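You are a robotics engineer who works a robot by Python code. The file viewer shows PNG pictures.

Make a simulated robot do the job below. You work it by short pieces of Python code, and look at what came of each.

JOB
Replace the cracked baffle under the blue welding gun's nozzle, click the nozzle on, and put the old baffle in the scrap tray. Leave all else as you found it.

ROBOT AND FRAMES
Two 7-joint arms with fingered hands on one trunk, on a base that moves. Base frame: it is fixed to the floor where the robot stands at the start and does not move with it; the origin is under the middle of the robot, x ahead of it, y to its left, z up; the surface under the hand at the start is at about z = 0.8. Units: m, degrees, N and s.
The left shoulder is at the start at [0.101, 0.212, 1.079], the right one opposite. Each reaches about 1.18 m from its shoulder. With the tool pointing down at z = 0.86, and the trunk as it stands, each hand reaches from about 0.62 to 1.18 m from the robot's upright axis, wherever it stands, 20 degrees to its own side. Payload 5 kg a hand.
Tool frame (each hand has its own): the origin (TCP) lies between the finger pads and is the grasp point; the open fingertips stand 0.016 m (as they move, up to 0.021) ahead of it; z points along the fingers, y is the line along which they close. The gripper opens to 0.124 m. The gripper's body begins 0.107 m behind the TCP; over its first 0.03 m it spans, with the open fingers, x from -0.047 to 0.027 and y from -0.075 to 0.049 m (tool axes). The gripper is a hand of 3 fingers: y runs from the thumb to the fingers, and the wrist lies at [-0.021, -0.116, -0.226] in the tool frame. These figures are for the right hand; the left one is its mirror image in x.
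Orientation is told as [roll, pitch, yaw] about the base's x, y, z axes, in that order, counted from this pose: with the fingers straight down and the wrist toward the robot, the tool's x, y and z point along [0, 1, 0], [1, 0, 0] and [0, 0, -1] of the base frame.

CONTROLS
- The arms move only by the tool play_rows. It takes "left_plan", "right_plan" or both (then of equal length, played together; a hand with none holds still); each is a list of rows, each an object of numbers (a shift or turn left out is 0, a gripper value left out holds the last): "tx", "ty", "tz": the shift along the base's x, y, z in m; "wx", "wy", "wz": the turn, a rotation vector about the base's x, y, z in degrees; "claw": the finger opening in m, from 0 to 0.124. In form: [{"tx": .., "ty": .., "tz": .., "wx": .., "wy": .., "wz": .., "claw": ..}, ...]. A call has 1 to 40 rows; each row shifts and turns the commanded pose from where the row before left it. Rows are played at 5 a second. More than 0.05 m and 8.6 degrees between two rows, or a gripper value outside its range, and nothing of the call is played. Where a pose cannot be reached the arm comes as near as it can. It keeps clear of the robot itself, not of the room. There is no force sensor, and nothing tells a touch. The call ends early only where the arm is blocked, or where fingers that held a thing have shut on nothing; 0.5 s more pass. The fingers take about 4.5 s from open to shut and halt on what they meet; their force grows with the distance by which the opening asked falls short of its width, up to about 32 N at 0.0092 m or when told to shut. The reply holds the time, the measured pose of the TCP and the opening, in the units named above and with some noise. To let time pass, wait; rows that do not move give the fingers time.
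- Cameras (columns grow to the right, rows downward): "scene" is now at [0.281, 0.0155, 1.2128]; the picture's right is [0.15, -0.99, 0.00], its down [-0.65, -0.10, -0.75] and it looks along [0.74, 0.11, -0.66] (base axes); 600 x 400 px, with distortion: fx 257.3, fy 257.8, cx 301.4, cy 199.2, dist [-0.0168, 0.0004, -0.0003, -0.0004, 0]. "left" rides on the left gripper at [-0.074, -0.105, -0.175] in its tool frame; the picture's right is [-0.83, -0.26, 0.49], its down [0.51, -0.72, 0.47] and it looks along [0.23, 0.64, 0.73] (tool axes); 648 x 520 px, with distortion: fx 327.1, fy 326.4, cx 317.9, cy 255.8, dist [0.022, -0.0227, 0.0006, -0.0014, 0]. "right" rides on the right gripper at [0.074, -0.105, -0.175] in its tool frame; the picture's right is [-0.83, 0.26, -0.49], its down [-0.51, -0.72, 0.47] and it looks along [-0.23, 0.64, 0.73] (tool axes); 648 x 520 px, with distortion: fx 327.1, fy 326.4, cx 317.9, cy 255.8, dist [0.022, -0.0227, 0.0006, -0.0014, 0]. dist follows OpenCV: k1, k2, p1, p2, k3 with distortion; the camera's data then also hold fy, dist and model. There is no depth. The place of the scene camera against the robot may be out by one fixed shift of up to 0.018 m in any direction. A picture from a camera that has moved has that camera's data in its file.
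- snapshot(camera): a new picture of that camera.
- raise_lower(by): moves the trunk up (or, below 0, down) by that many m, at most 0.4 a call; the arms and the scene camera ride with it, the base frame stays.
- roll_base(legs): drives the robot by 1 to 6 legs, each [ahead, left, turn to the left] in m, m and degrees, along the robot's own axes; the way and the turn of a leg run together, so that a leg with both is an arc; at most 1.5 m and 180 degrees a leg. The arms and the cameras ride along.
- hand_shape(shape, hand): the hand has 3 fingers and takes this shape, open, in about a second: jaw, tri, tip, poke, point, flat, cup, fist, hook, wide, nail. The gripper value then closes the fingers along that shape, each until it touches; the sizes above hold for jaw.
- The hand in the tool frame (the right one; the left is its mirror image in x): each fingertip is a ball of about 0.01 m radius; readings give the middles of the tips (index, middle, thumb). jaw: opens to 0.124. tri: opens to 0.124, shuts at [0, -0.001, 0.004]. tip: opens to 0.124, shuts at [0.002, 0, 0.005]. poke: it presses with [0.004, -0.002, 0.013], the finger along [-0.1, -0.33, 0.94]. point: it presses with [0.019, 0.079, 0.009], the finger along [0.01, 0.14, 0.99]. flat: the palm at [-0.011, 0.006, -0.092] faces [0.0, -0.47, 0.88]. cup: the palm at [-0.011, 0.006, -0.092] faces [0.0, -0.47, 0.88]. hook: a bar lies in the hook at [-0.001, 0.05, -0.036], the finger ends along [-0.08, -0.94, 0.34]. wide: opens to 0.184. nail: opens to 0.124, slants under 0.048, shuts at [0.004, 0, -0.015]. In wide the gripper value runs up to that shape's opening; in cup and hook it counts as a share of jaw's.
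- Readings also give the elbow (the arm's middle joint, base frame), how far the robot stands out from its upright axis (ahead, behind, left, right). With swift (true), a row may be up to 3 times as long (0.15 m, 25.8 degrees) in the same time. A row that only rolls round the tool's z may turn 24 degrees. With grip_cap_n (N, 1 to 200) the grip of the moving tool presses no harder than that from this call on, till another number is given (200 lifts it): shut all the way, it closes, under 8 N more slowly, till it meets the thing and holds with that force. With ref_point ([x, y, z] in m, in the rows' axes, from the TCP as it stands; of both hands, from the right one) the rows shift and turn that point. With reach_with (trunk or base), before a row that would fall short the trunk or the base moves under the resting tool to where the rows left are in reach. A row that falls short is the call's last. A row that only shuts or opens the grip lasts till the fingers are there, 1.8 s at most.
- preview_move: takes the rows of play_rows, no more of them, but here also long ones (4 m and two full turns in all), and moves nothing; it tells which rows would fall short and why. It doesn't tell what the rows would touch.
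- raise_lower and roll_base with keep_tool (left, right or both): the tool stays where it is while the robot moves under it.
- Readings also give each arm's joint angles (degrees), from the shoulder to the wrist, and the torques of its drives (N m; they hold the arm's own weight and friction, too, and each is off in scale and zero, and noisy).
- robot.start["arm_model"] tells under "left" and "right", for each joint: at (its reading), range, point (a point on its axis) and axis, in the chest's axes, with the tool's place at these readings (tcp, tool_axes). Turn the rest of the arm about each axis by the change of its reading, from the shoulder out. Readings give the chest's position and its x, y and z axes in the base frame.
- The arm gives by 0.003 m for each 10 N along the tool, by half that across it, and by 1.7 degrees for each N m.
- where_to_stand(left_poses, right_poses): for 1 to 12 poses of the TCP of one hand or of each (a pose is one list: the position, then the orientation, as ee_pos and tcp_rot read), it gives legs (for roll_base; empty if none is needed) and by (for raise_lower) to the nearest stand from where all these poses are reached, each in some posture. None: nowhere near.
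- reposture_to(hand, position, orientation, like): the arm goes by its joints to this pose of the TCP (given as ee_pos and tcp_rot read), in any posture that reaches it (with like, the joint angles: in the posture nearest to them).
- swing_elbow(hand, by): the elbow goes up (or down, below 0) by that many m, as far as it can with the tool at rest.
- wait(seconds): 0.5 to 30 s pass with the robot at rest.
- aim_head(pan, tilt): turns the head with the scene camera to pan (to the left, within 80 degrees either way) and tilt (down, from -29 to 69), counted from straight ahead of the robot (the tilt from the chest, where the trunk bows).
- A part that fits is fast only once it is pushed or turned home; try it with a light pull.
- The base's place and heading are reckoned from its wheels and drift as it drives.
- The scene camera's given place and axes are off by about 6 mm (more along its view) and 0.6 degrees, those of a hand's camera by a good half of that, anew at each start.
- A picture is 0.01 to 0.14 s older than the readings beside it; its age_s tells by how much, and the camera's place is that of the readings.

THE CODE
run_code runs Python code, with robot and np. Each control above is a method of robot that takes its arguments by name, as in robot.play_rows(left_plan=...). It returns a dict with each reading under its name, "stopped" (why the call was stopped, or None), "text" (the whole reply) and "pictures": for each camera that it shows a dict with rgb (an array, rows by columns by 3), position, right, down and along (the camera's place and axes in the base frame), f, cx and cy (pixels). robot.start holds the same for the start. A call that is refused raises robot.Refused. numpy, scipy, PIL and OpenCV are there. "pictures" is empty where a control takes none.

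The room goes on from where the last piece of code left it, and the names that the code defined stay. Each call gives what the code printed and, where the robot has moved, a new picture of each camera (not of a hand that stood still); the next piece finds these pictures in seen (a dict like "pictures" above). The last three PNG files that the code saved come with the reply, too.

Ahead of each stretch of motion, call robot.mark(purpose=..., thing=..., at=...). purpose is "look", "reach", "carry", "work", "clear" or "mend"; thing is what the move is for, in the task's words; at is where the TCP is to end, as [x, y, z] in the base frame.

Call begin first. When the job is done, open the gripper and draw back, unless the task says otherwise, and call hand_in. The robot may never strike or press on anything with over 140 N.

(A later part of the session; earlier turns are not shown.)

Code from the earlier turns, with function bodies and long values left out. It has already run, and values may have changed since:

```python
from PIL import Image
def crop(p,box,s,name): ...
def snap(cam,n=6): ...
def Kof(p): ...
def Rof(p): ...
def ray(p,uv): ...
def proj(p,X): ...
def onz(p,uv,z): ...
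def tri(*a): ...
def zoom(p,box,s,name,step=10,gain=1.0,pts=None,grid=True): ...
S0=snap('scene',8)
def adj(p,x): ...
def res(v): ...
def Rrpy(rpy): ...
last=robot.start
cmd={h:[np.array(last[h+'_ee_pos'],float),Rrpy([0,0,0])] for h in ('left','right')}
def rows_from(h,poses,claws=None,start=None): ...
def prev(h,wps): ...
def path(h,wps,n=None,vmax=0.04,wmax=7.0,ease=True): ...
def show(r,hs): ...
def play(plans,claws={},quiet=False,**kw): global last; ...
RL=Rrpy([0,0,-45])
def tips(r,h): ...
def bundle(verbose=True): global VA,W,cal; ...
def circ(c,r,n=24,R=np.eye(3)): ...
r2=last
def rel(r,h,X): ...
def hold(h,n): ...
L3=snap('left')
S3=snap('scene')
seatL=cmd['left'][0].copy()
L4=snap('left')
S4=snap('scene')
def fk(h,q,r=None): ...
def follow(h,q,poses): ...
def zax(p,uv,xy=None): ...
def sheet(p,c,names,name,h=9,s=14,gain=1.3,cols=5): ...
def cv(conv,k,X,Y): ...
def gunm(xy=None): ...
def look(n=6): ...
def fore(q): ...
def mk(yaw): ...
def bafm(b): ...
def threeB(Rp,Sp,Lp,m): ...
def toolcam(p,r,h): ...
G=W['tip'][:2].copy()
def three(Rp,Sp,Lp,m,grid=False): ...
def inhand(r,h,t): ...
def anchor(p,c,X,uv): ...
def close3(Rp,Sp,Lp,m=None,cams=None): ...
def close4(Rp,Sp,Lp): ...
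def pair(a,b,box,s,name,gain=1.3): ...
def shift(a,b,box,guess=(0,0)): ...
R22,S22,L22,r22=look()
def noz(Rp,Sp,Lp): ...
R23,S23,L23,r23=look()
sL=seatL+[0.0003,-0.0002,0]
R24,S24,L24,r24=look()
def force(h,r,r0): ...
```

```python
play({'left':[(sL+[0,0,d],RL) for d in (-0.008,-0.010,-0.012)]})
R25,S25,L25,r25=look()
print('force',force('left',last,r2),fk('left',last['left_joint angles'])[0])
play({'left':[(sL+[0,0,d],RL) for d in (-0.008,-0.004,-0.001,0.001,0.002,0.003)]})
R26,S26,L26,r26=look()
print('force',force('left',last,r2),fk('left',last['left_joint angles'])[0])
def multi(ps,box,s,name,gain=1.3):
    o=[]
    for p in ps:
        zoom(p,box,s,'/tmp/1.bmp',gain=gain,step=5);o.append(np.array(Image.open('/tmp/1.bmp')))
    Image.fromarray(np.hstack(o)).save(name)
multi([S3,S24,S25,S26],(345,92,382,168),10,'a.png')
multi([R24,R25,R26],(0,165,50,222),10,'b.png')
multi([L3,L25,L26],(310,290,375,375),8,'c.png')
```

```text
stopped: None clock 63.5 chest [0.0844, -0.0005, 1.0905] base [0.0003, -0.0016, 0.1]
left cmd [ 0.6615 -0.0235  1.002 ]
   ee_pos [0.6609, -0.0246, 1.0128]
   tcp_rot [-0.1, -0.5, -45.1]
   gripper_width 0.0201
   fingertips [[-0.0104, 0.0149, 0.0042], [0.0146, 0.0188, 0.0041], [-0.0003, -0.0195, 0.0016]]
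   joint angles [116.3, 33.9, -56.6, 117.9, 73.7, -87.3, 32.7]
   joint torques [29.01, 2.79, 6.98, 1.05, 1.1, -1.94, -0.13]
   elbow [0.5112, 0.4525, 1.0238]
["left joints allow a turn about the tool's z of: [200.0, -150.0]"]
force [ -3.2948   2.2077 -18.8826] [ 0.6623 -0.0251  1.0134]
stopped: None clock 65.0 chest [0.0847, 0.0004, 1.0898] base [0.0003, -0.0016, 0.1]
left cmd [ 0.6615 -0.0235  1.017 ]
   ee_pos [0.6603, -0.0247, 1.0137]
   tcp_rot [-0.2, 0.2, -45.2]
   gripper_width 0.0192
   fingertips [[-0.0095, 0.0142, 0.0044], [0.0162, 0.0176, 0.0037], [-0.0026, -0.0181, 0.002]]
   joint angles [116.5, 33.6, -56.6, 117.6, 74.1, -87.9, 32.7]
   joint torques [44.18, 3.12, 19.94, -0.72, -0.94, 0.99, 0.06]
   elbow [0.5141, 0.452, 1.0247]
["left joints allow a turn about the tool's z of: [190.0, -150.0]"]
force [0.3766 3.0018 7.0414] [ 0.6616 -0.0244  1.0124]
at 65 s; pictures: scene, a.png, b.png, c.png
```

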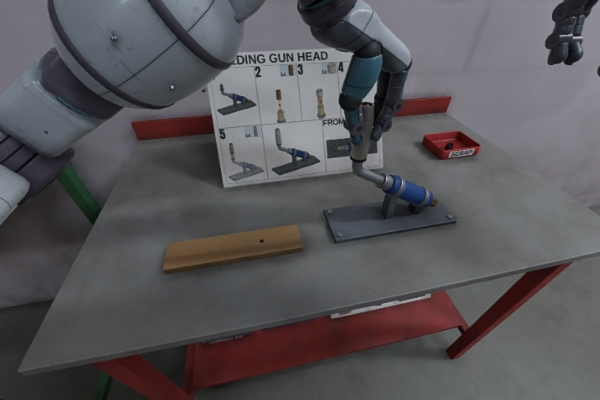

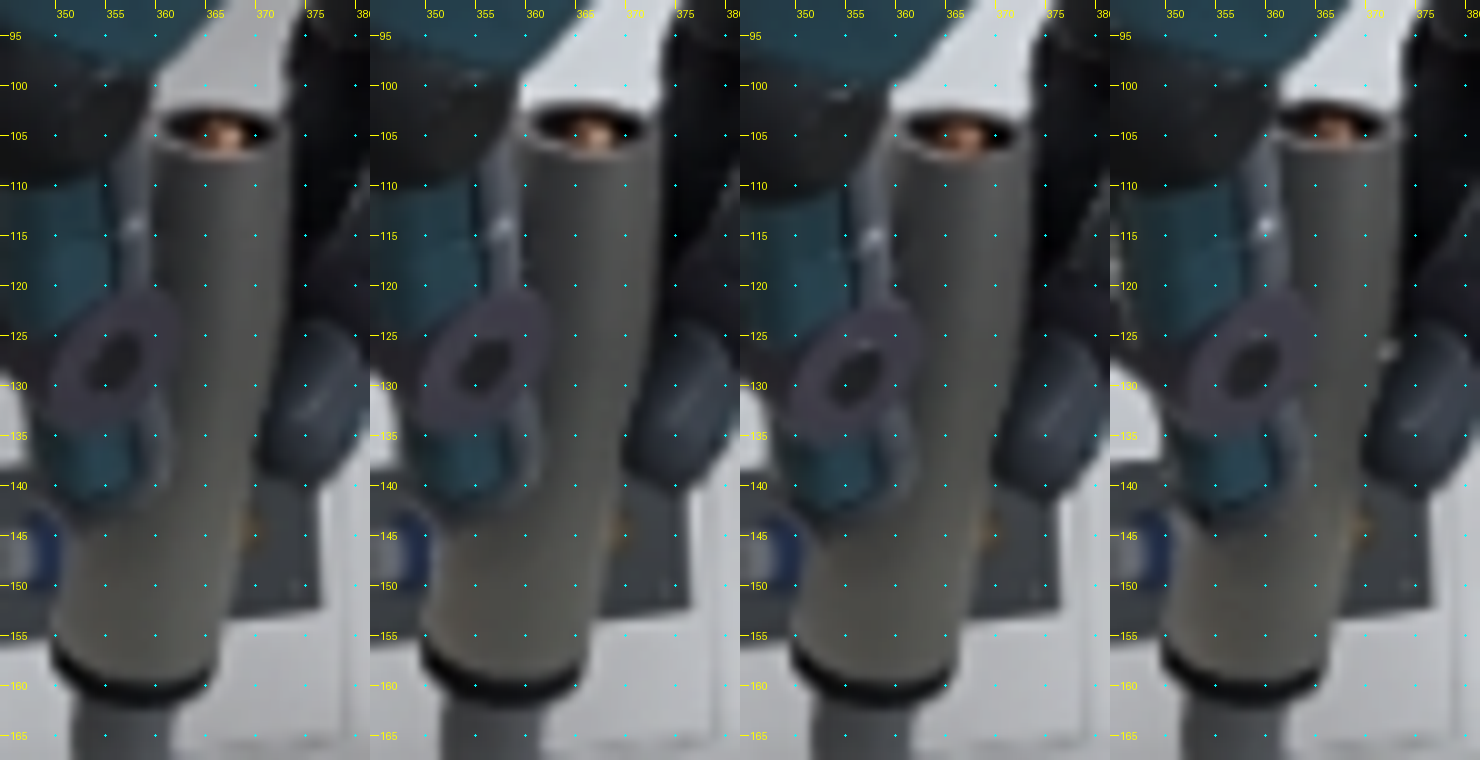

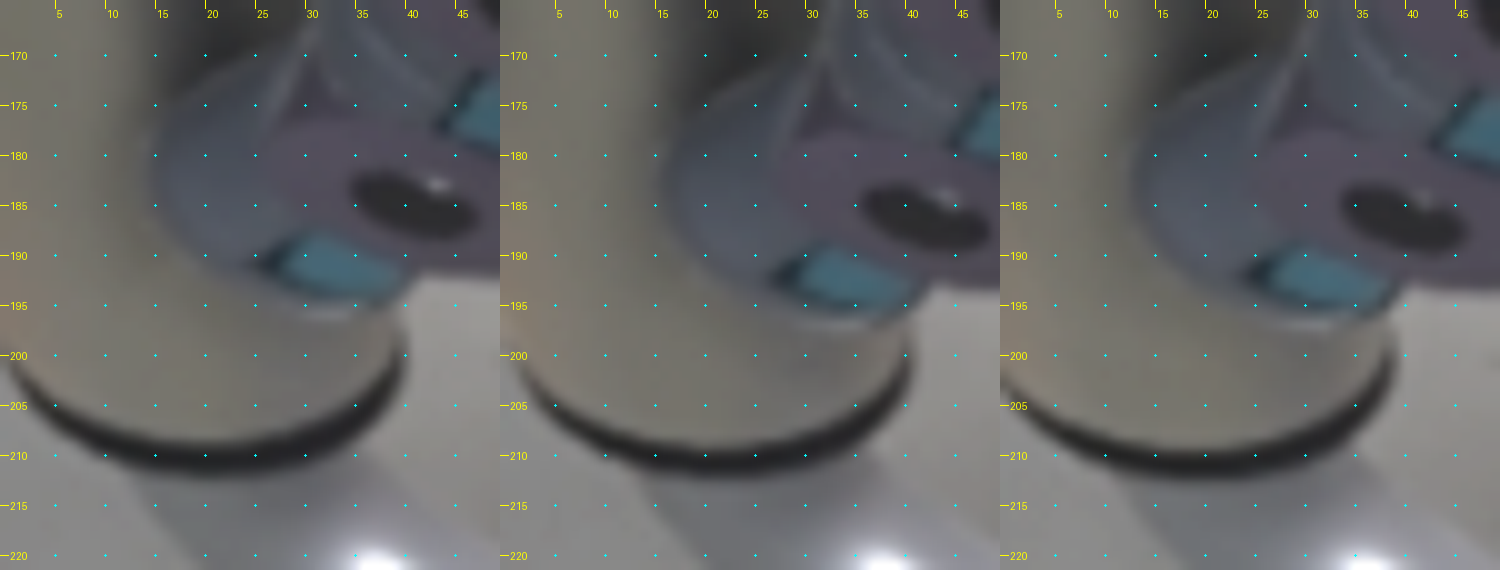

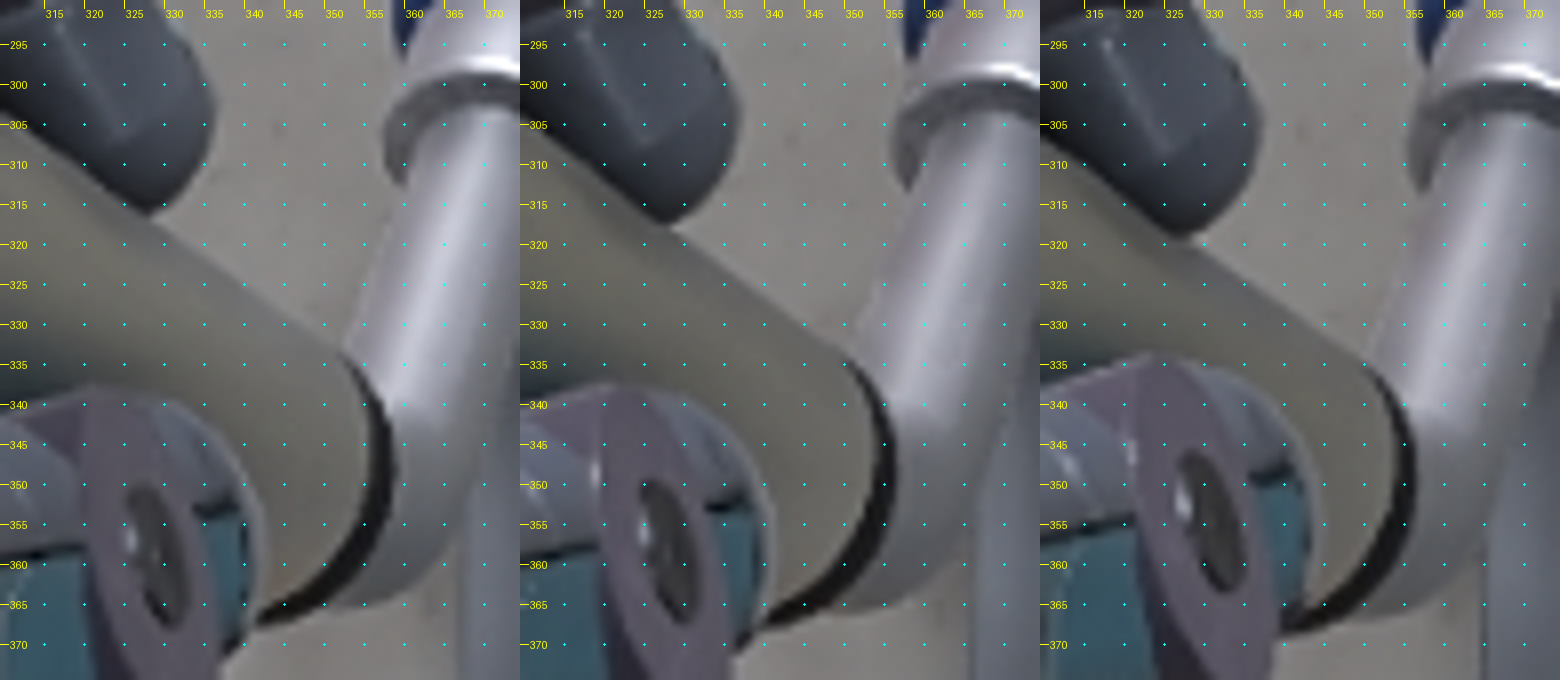

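```python
q0=np.r_[sL[:2],1.0125]
parkL=np.array([0.65,0.22,1.14])
pl=[(q0,RL),(q0,RL)]+[(q0+[0,0,d],RL) for d in (0.008,0.028,0.055,0.082)]
sv=cmd['left'];cmd['left']=list(pl[-1])
pl+=path('left',[((0.66,0.03,1.125),RL),(parkL,RL)],n=7,ease=False)
pl=pl[:-1]+[(parkL-[0,.01,0],RL),pl[-1]]
cmd['left']=sv
robot.mark(purpose='clear',thing='nozzle',at=parkL.tolist())
play({'left':pl},{'left':[None,0.055]+[None]*3+list(np.linspace(.06,.1,len(pl)-5))})
R27,S27,L27,r27=look()
multi([S0,S27],(335,88,490,250),5,'a.png')
u,v=proj(L27,np.r_[G,1.01])[0].astype(int)
zoom(L27,(u-140,v-65,u+50,v+65),6,'b.png',grid=False,gain=1.2)
print('top',shift(S0,S27,(357,98,378,114)),'collar',shift(S0,S27,(346,152,372,175)),'board',shift(S0,S27,(250,215,310,260)),'tray',shift(S0,S27,(435,148,485,165)),'card',shift(S0,S27,(200,45,330,120)))
```

```text
stopped: None clock 69.5 chest [0.0848, -0.0003, 1.0904] base [0.0003, -0.0016, 0.1]
left cmd [0.65 0.22 1.14]
   ee_pos [0.6523, 0.2199, 1.1409]
   tcp_rot [-0.1, 0.0, -45.2]
   gripper_width 0.0969
   fingertips [[-0.009, 0.0594, 0.0054], [0.0158, 0.0594, 0.0052], [0.0004, -0.0593, 0.0029]]
   joint angles [119.6, 54.5, -41.3, 112.1, 95.1, -95.1, 12.2]
   joint torques [33.01, 2.83, 14.78, -1.35, -0.15, 1.08, 0.04]
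   elbow [0.3995, 0.5895, 1.0715]
["left joints allow a turn about the tool's z of: [120.0, -100.0]"]
top (array([-0.2677,  0.023 ]), 0.972) collar (array([-0.1514,  0.1279]), 0.994) board (array([-0.2373, -0.1208]), 0.917) tray (array([-0.1707,  0.2094]), 0.953) card (array([-0.0609,  0.2159]), 0.985)
at 69 s; pictures: scene, left, a.png, b.png
```

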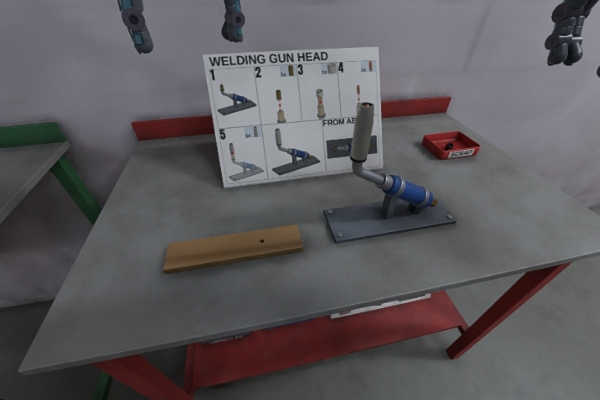

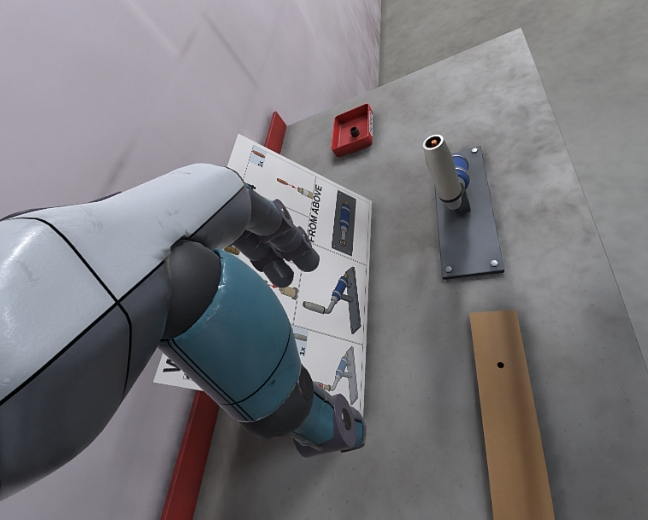

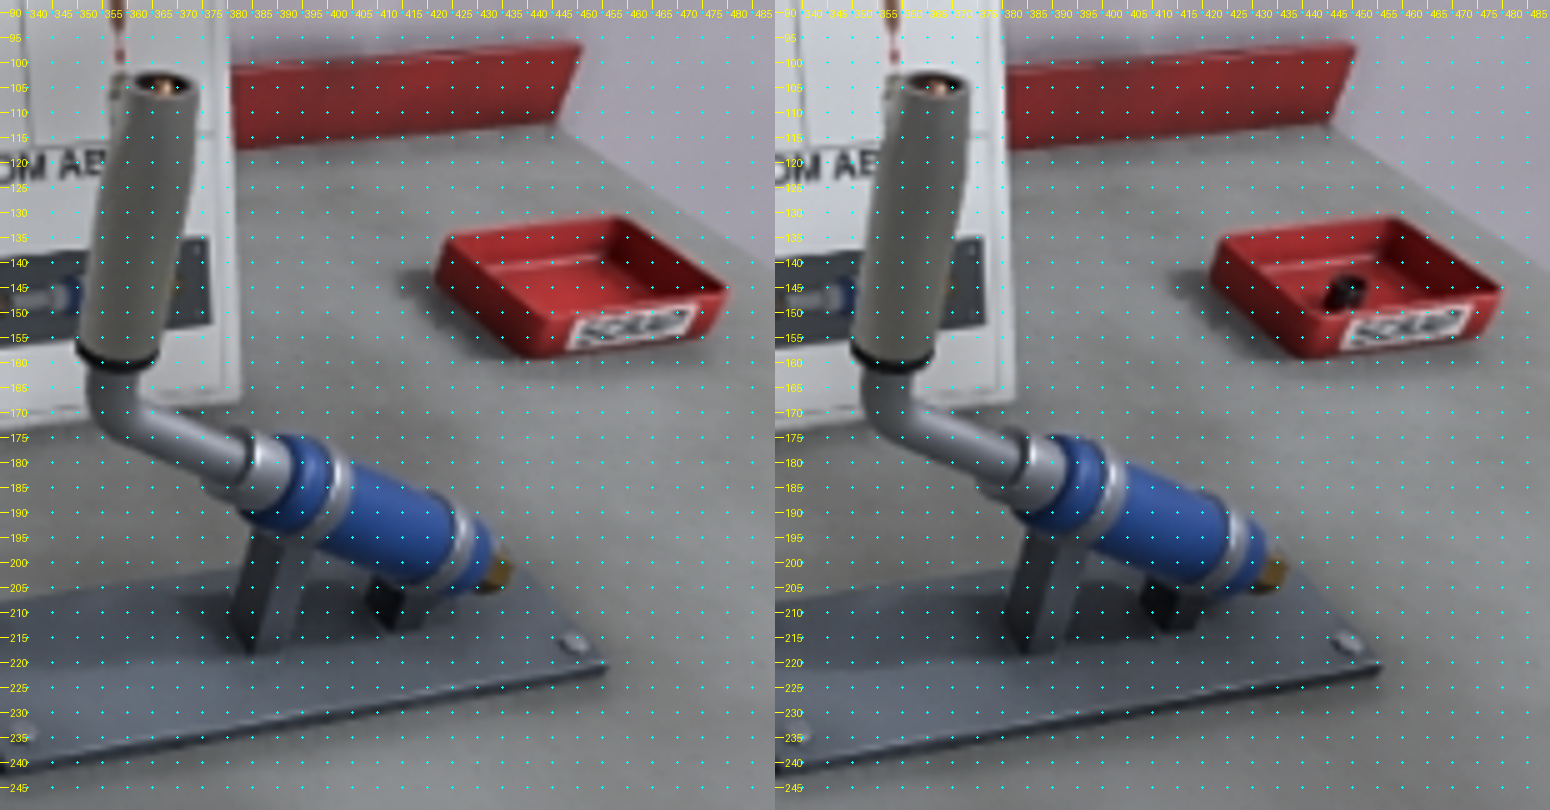

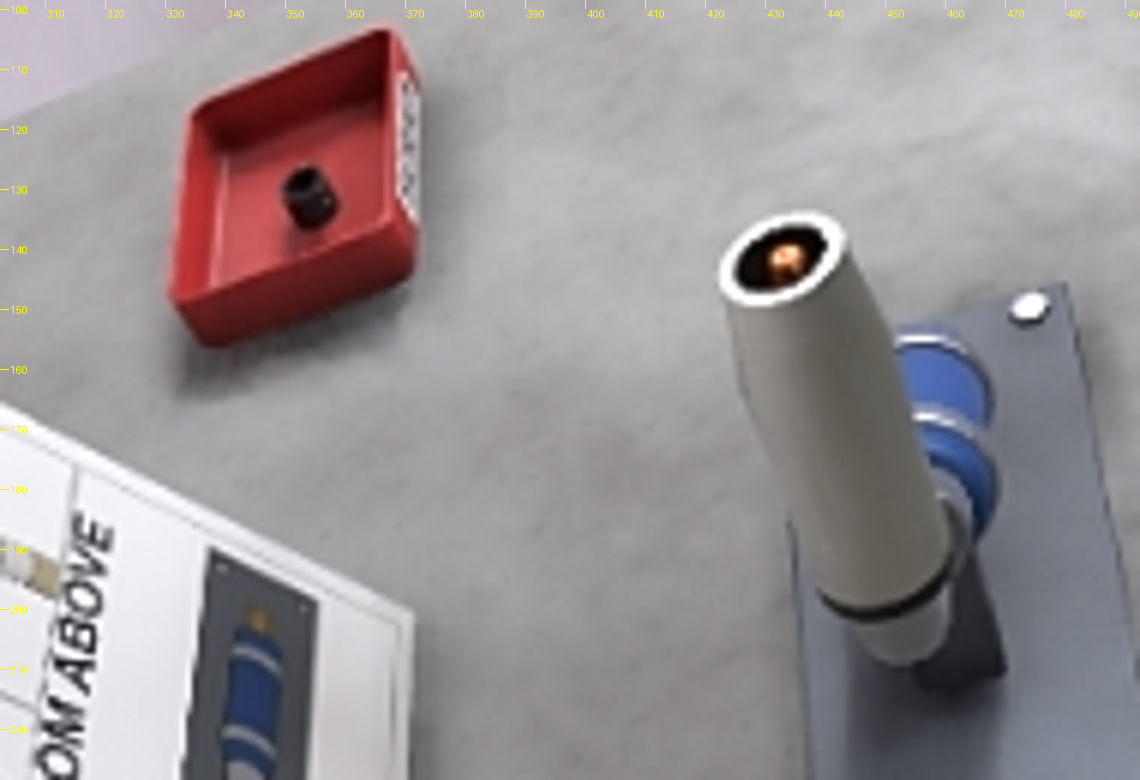

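Request:
hand_in()

```text
Handed in.
```

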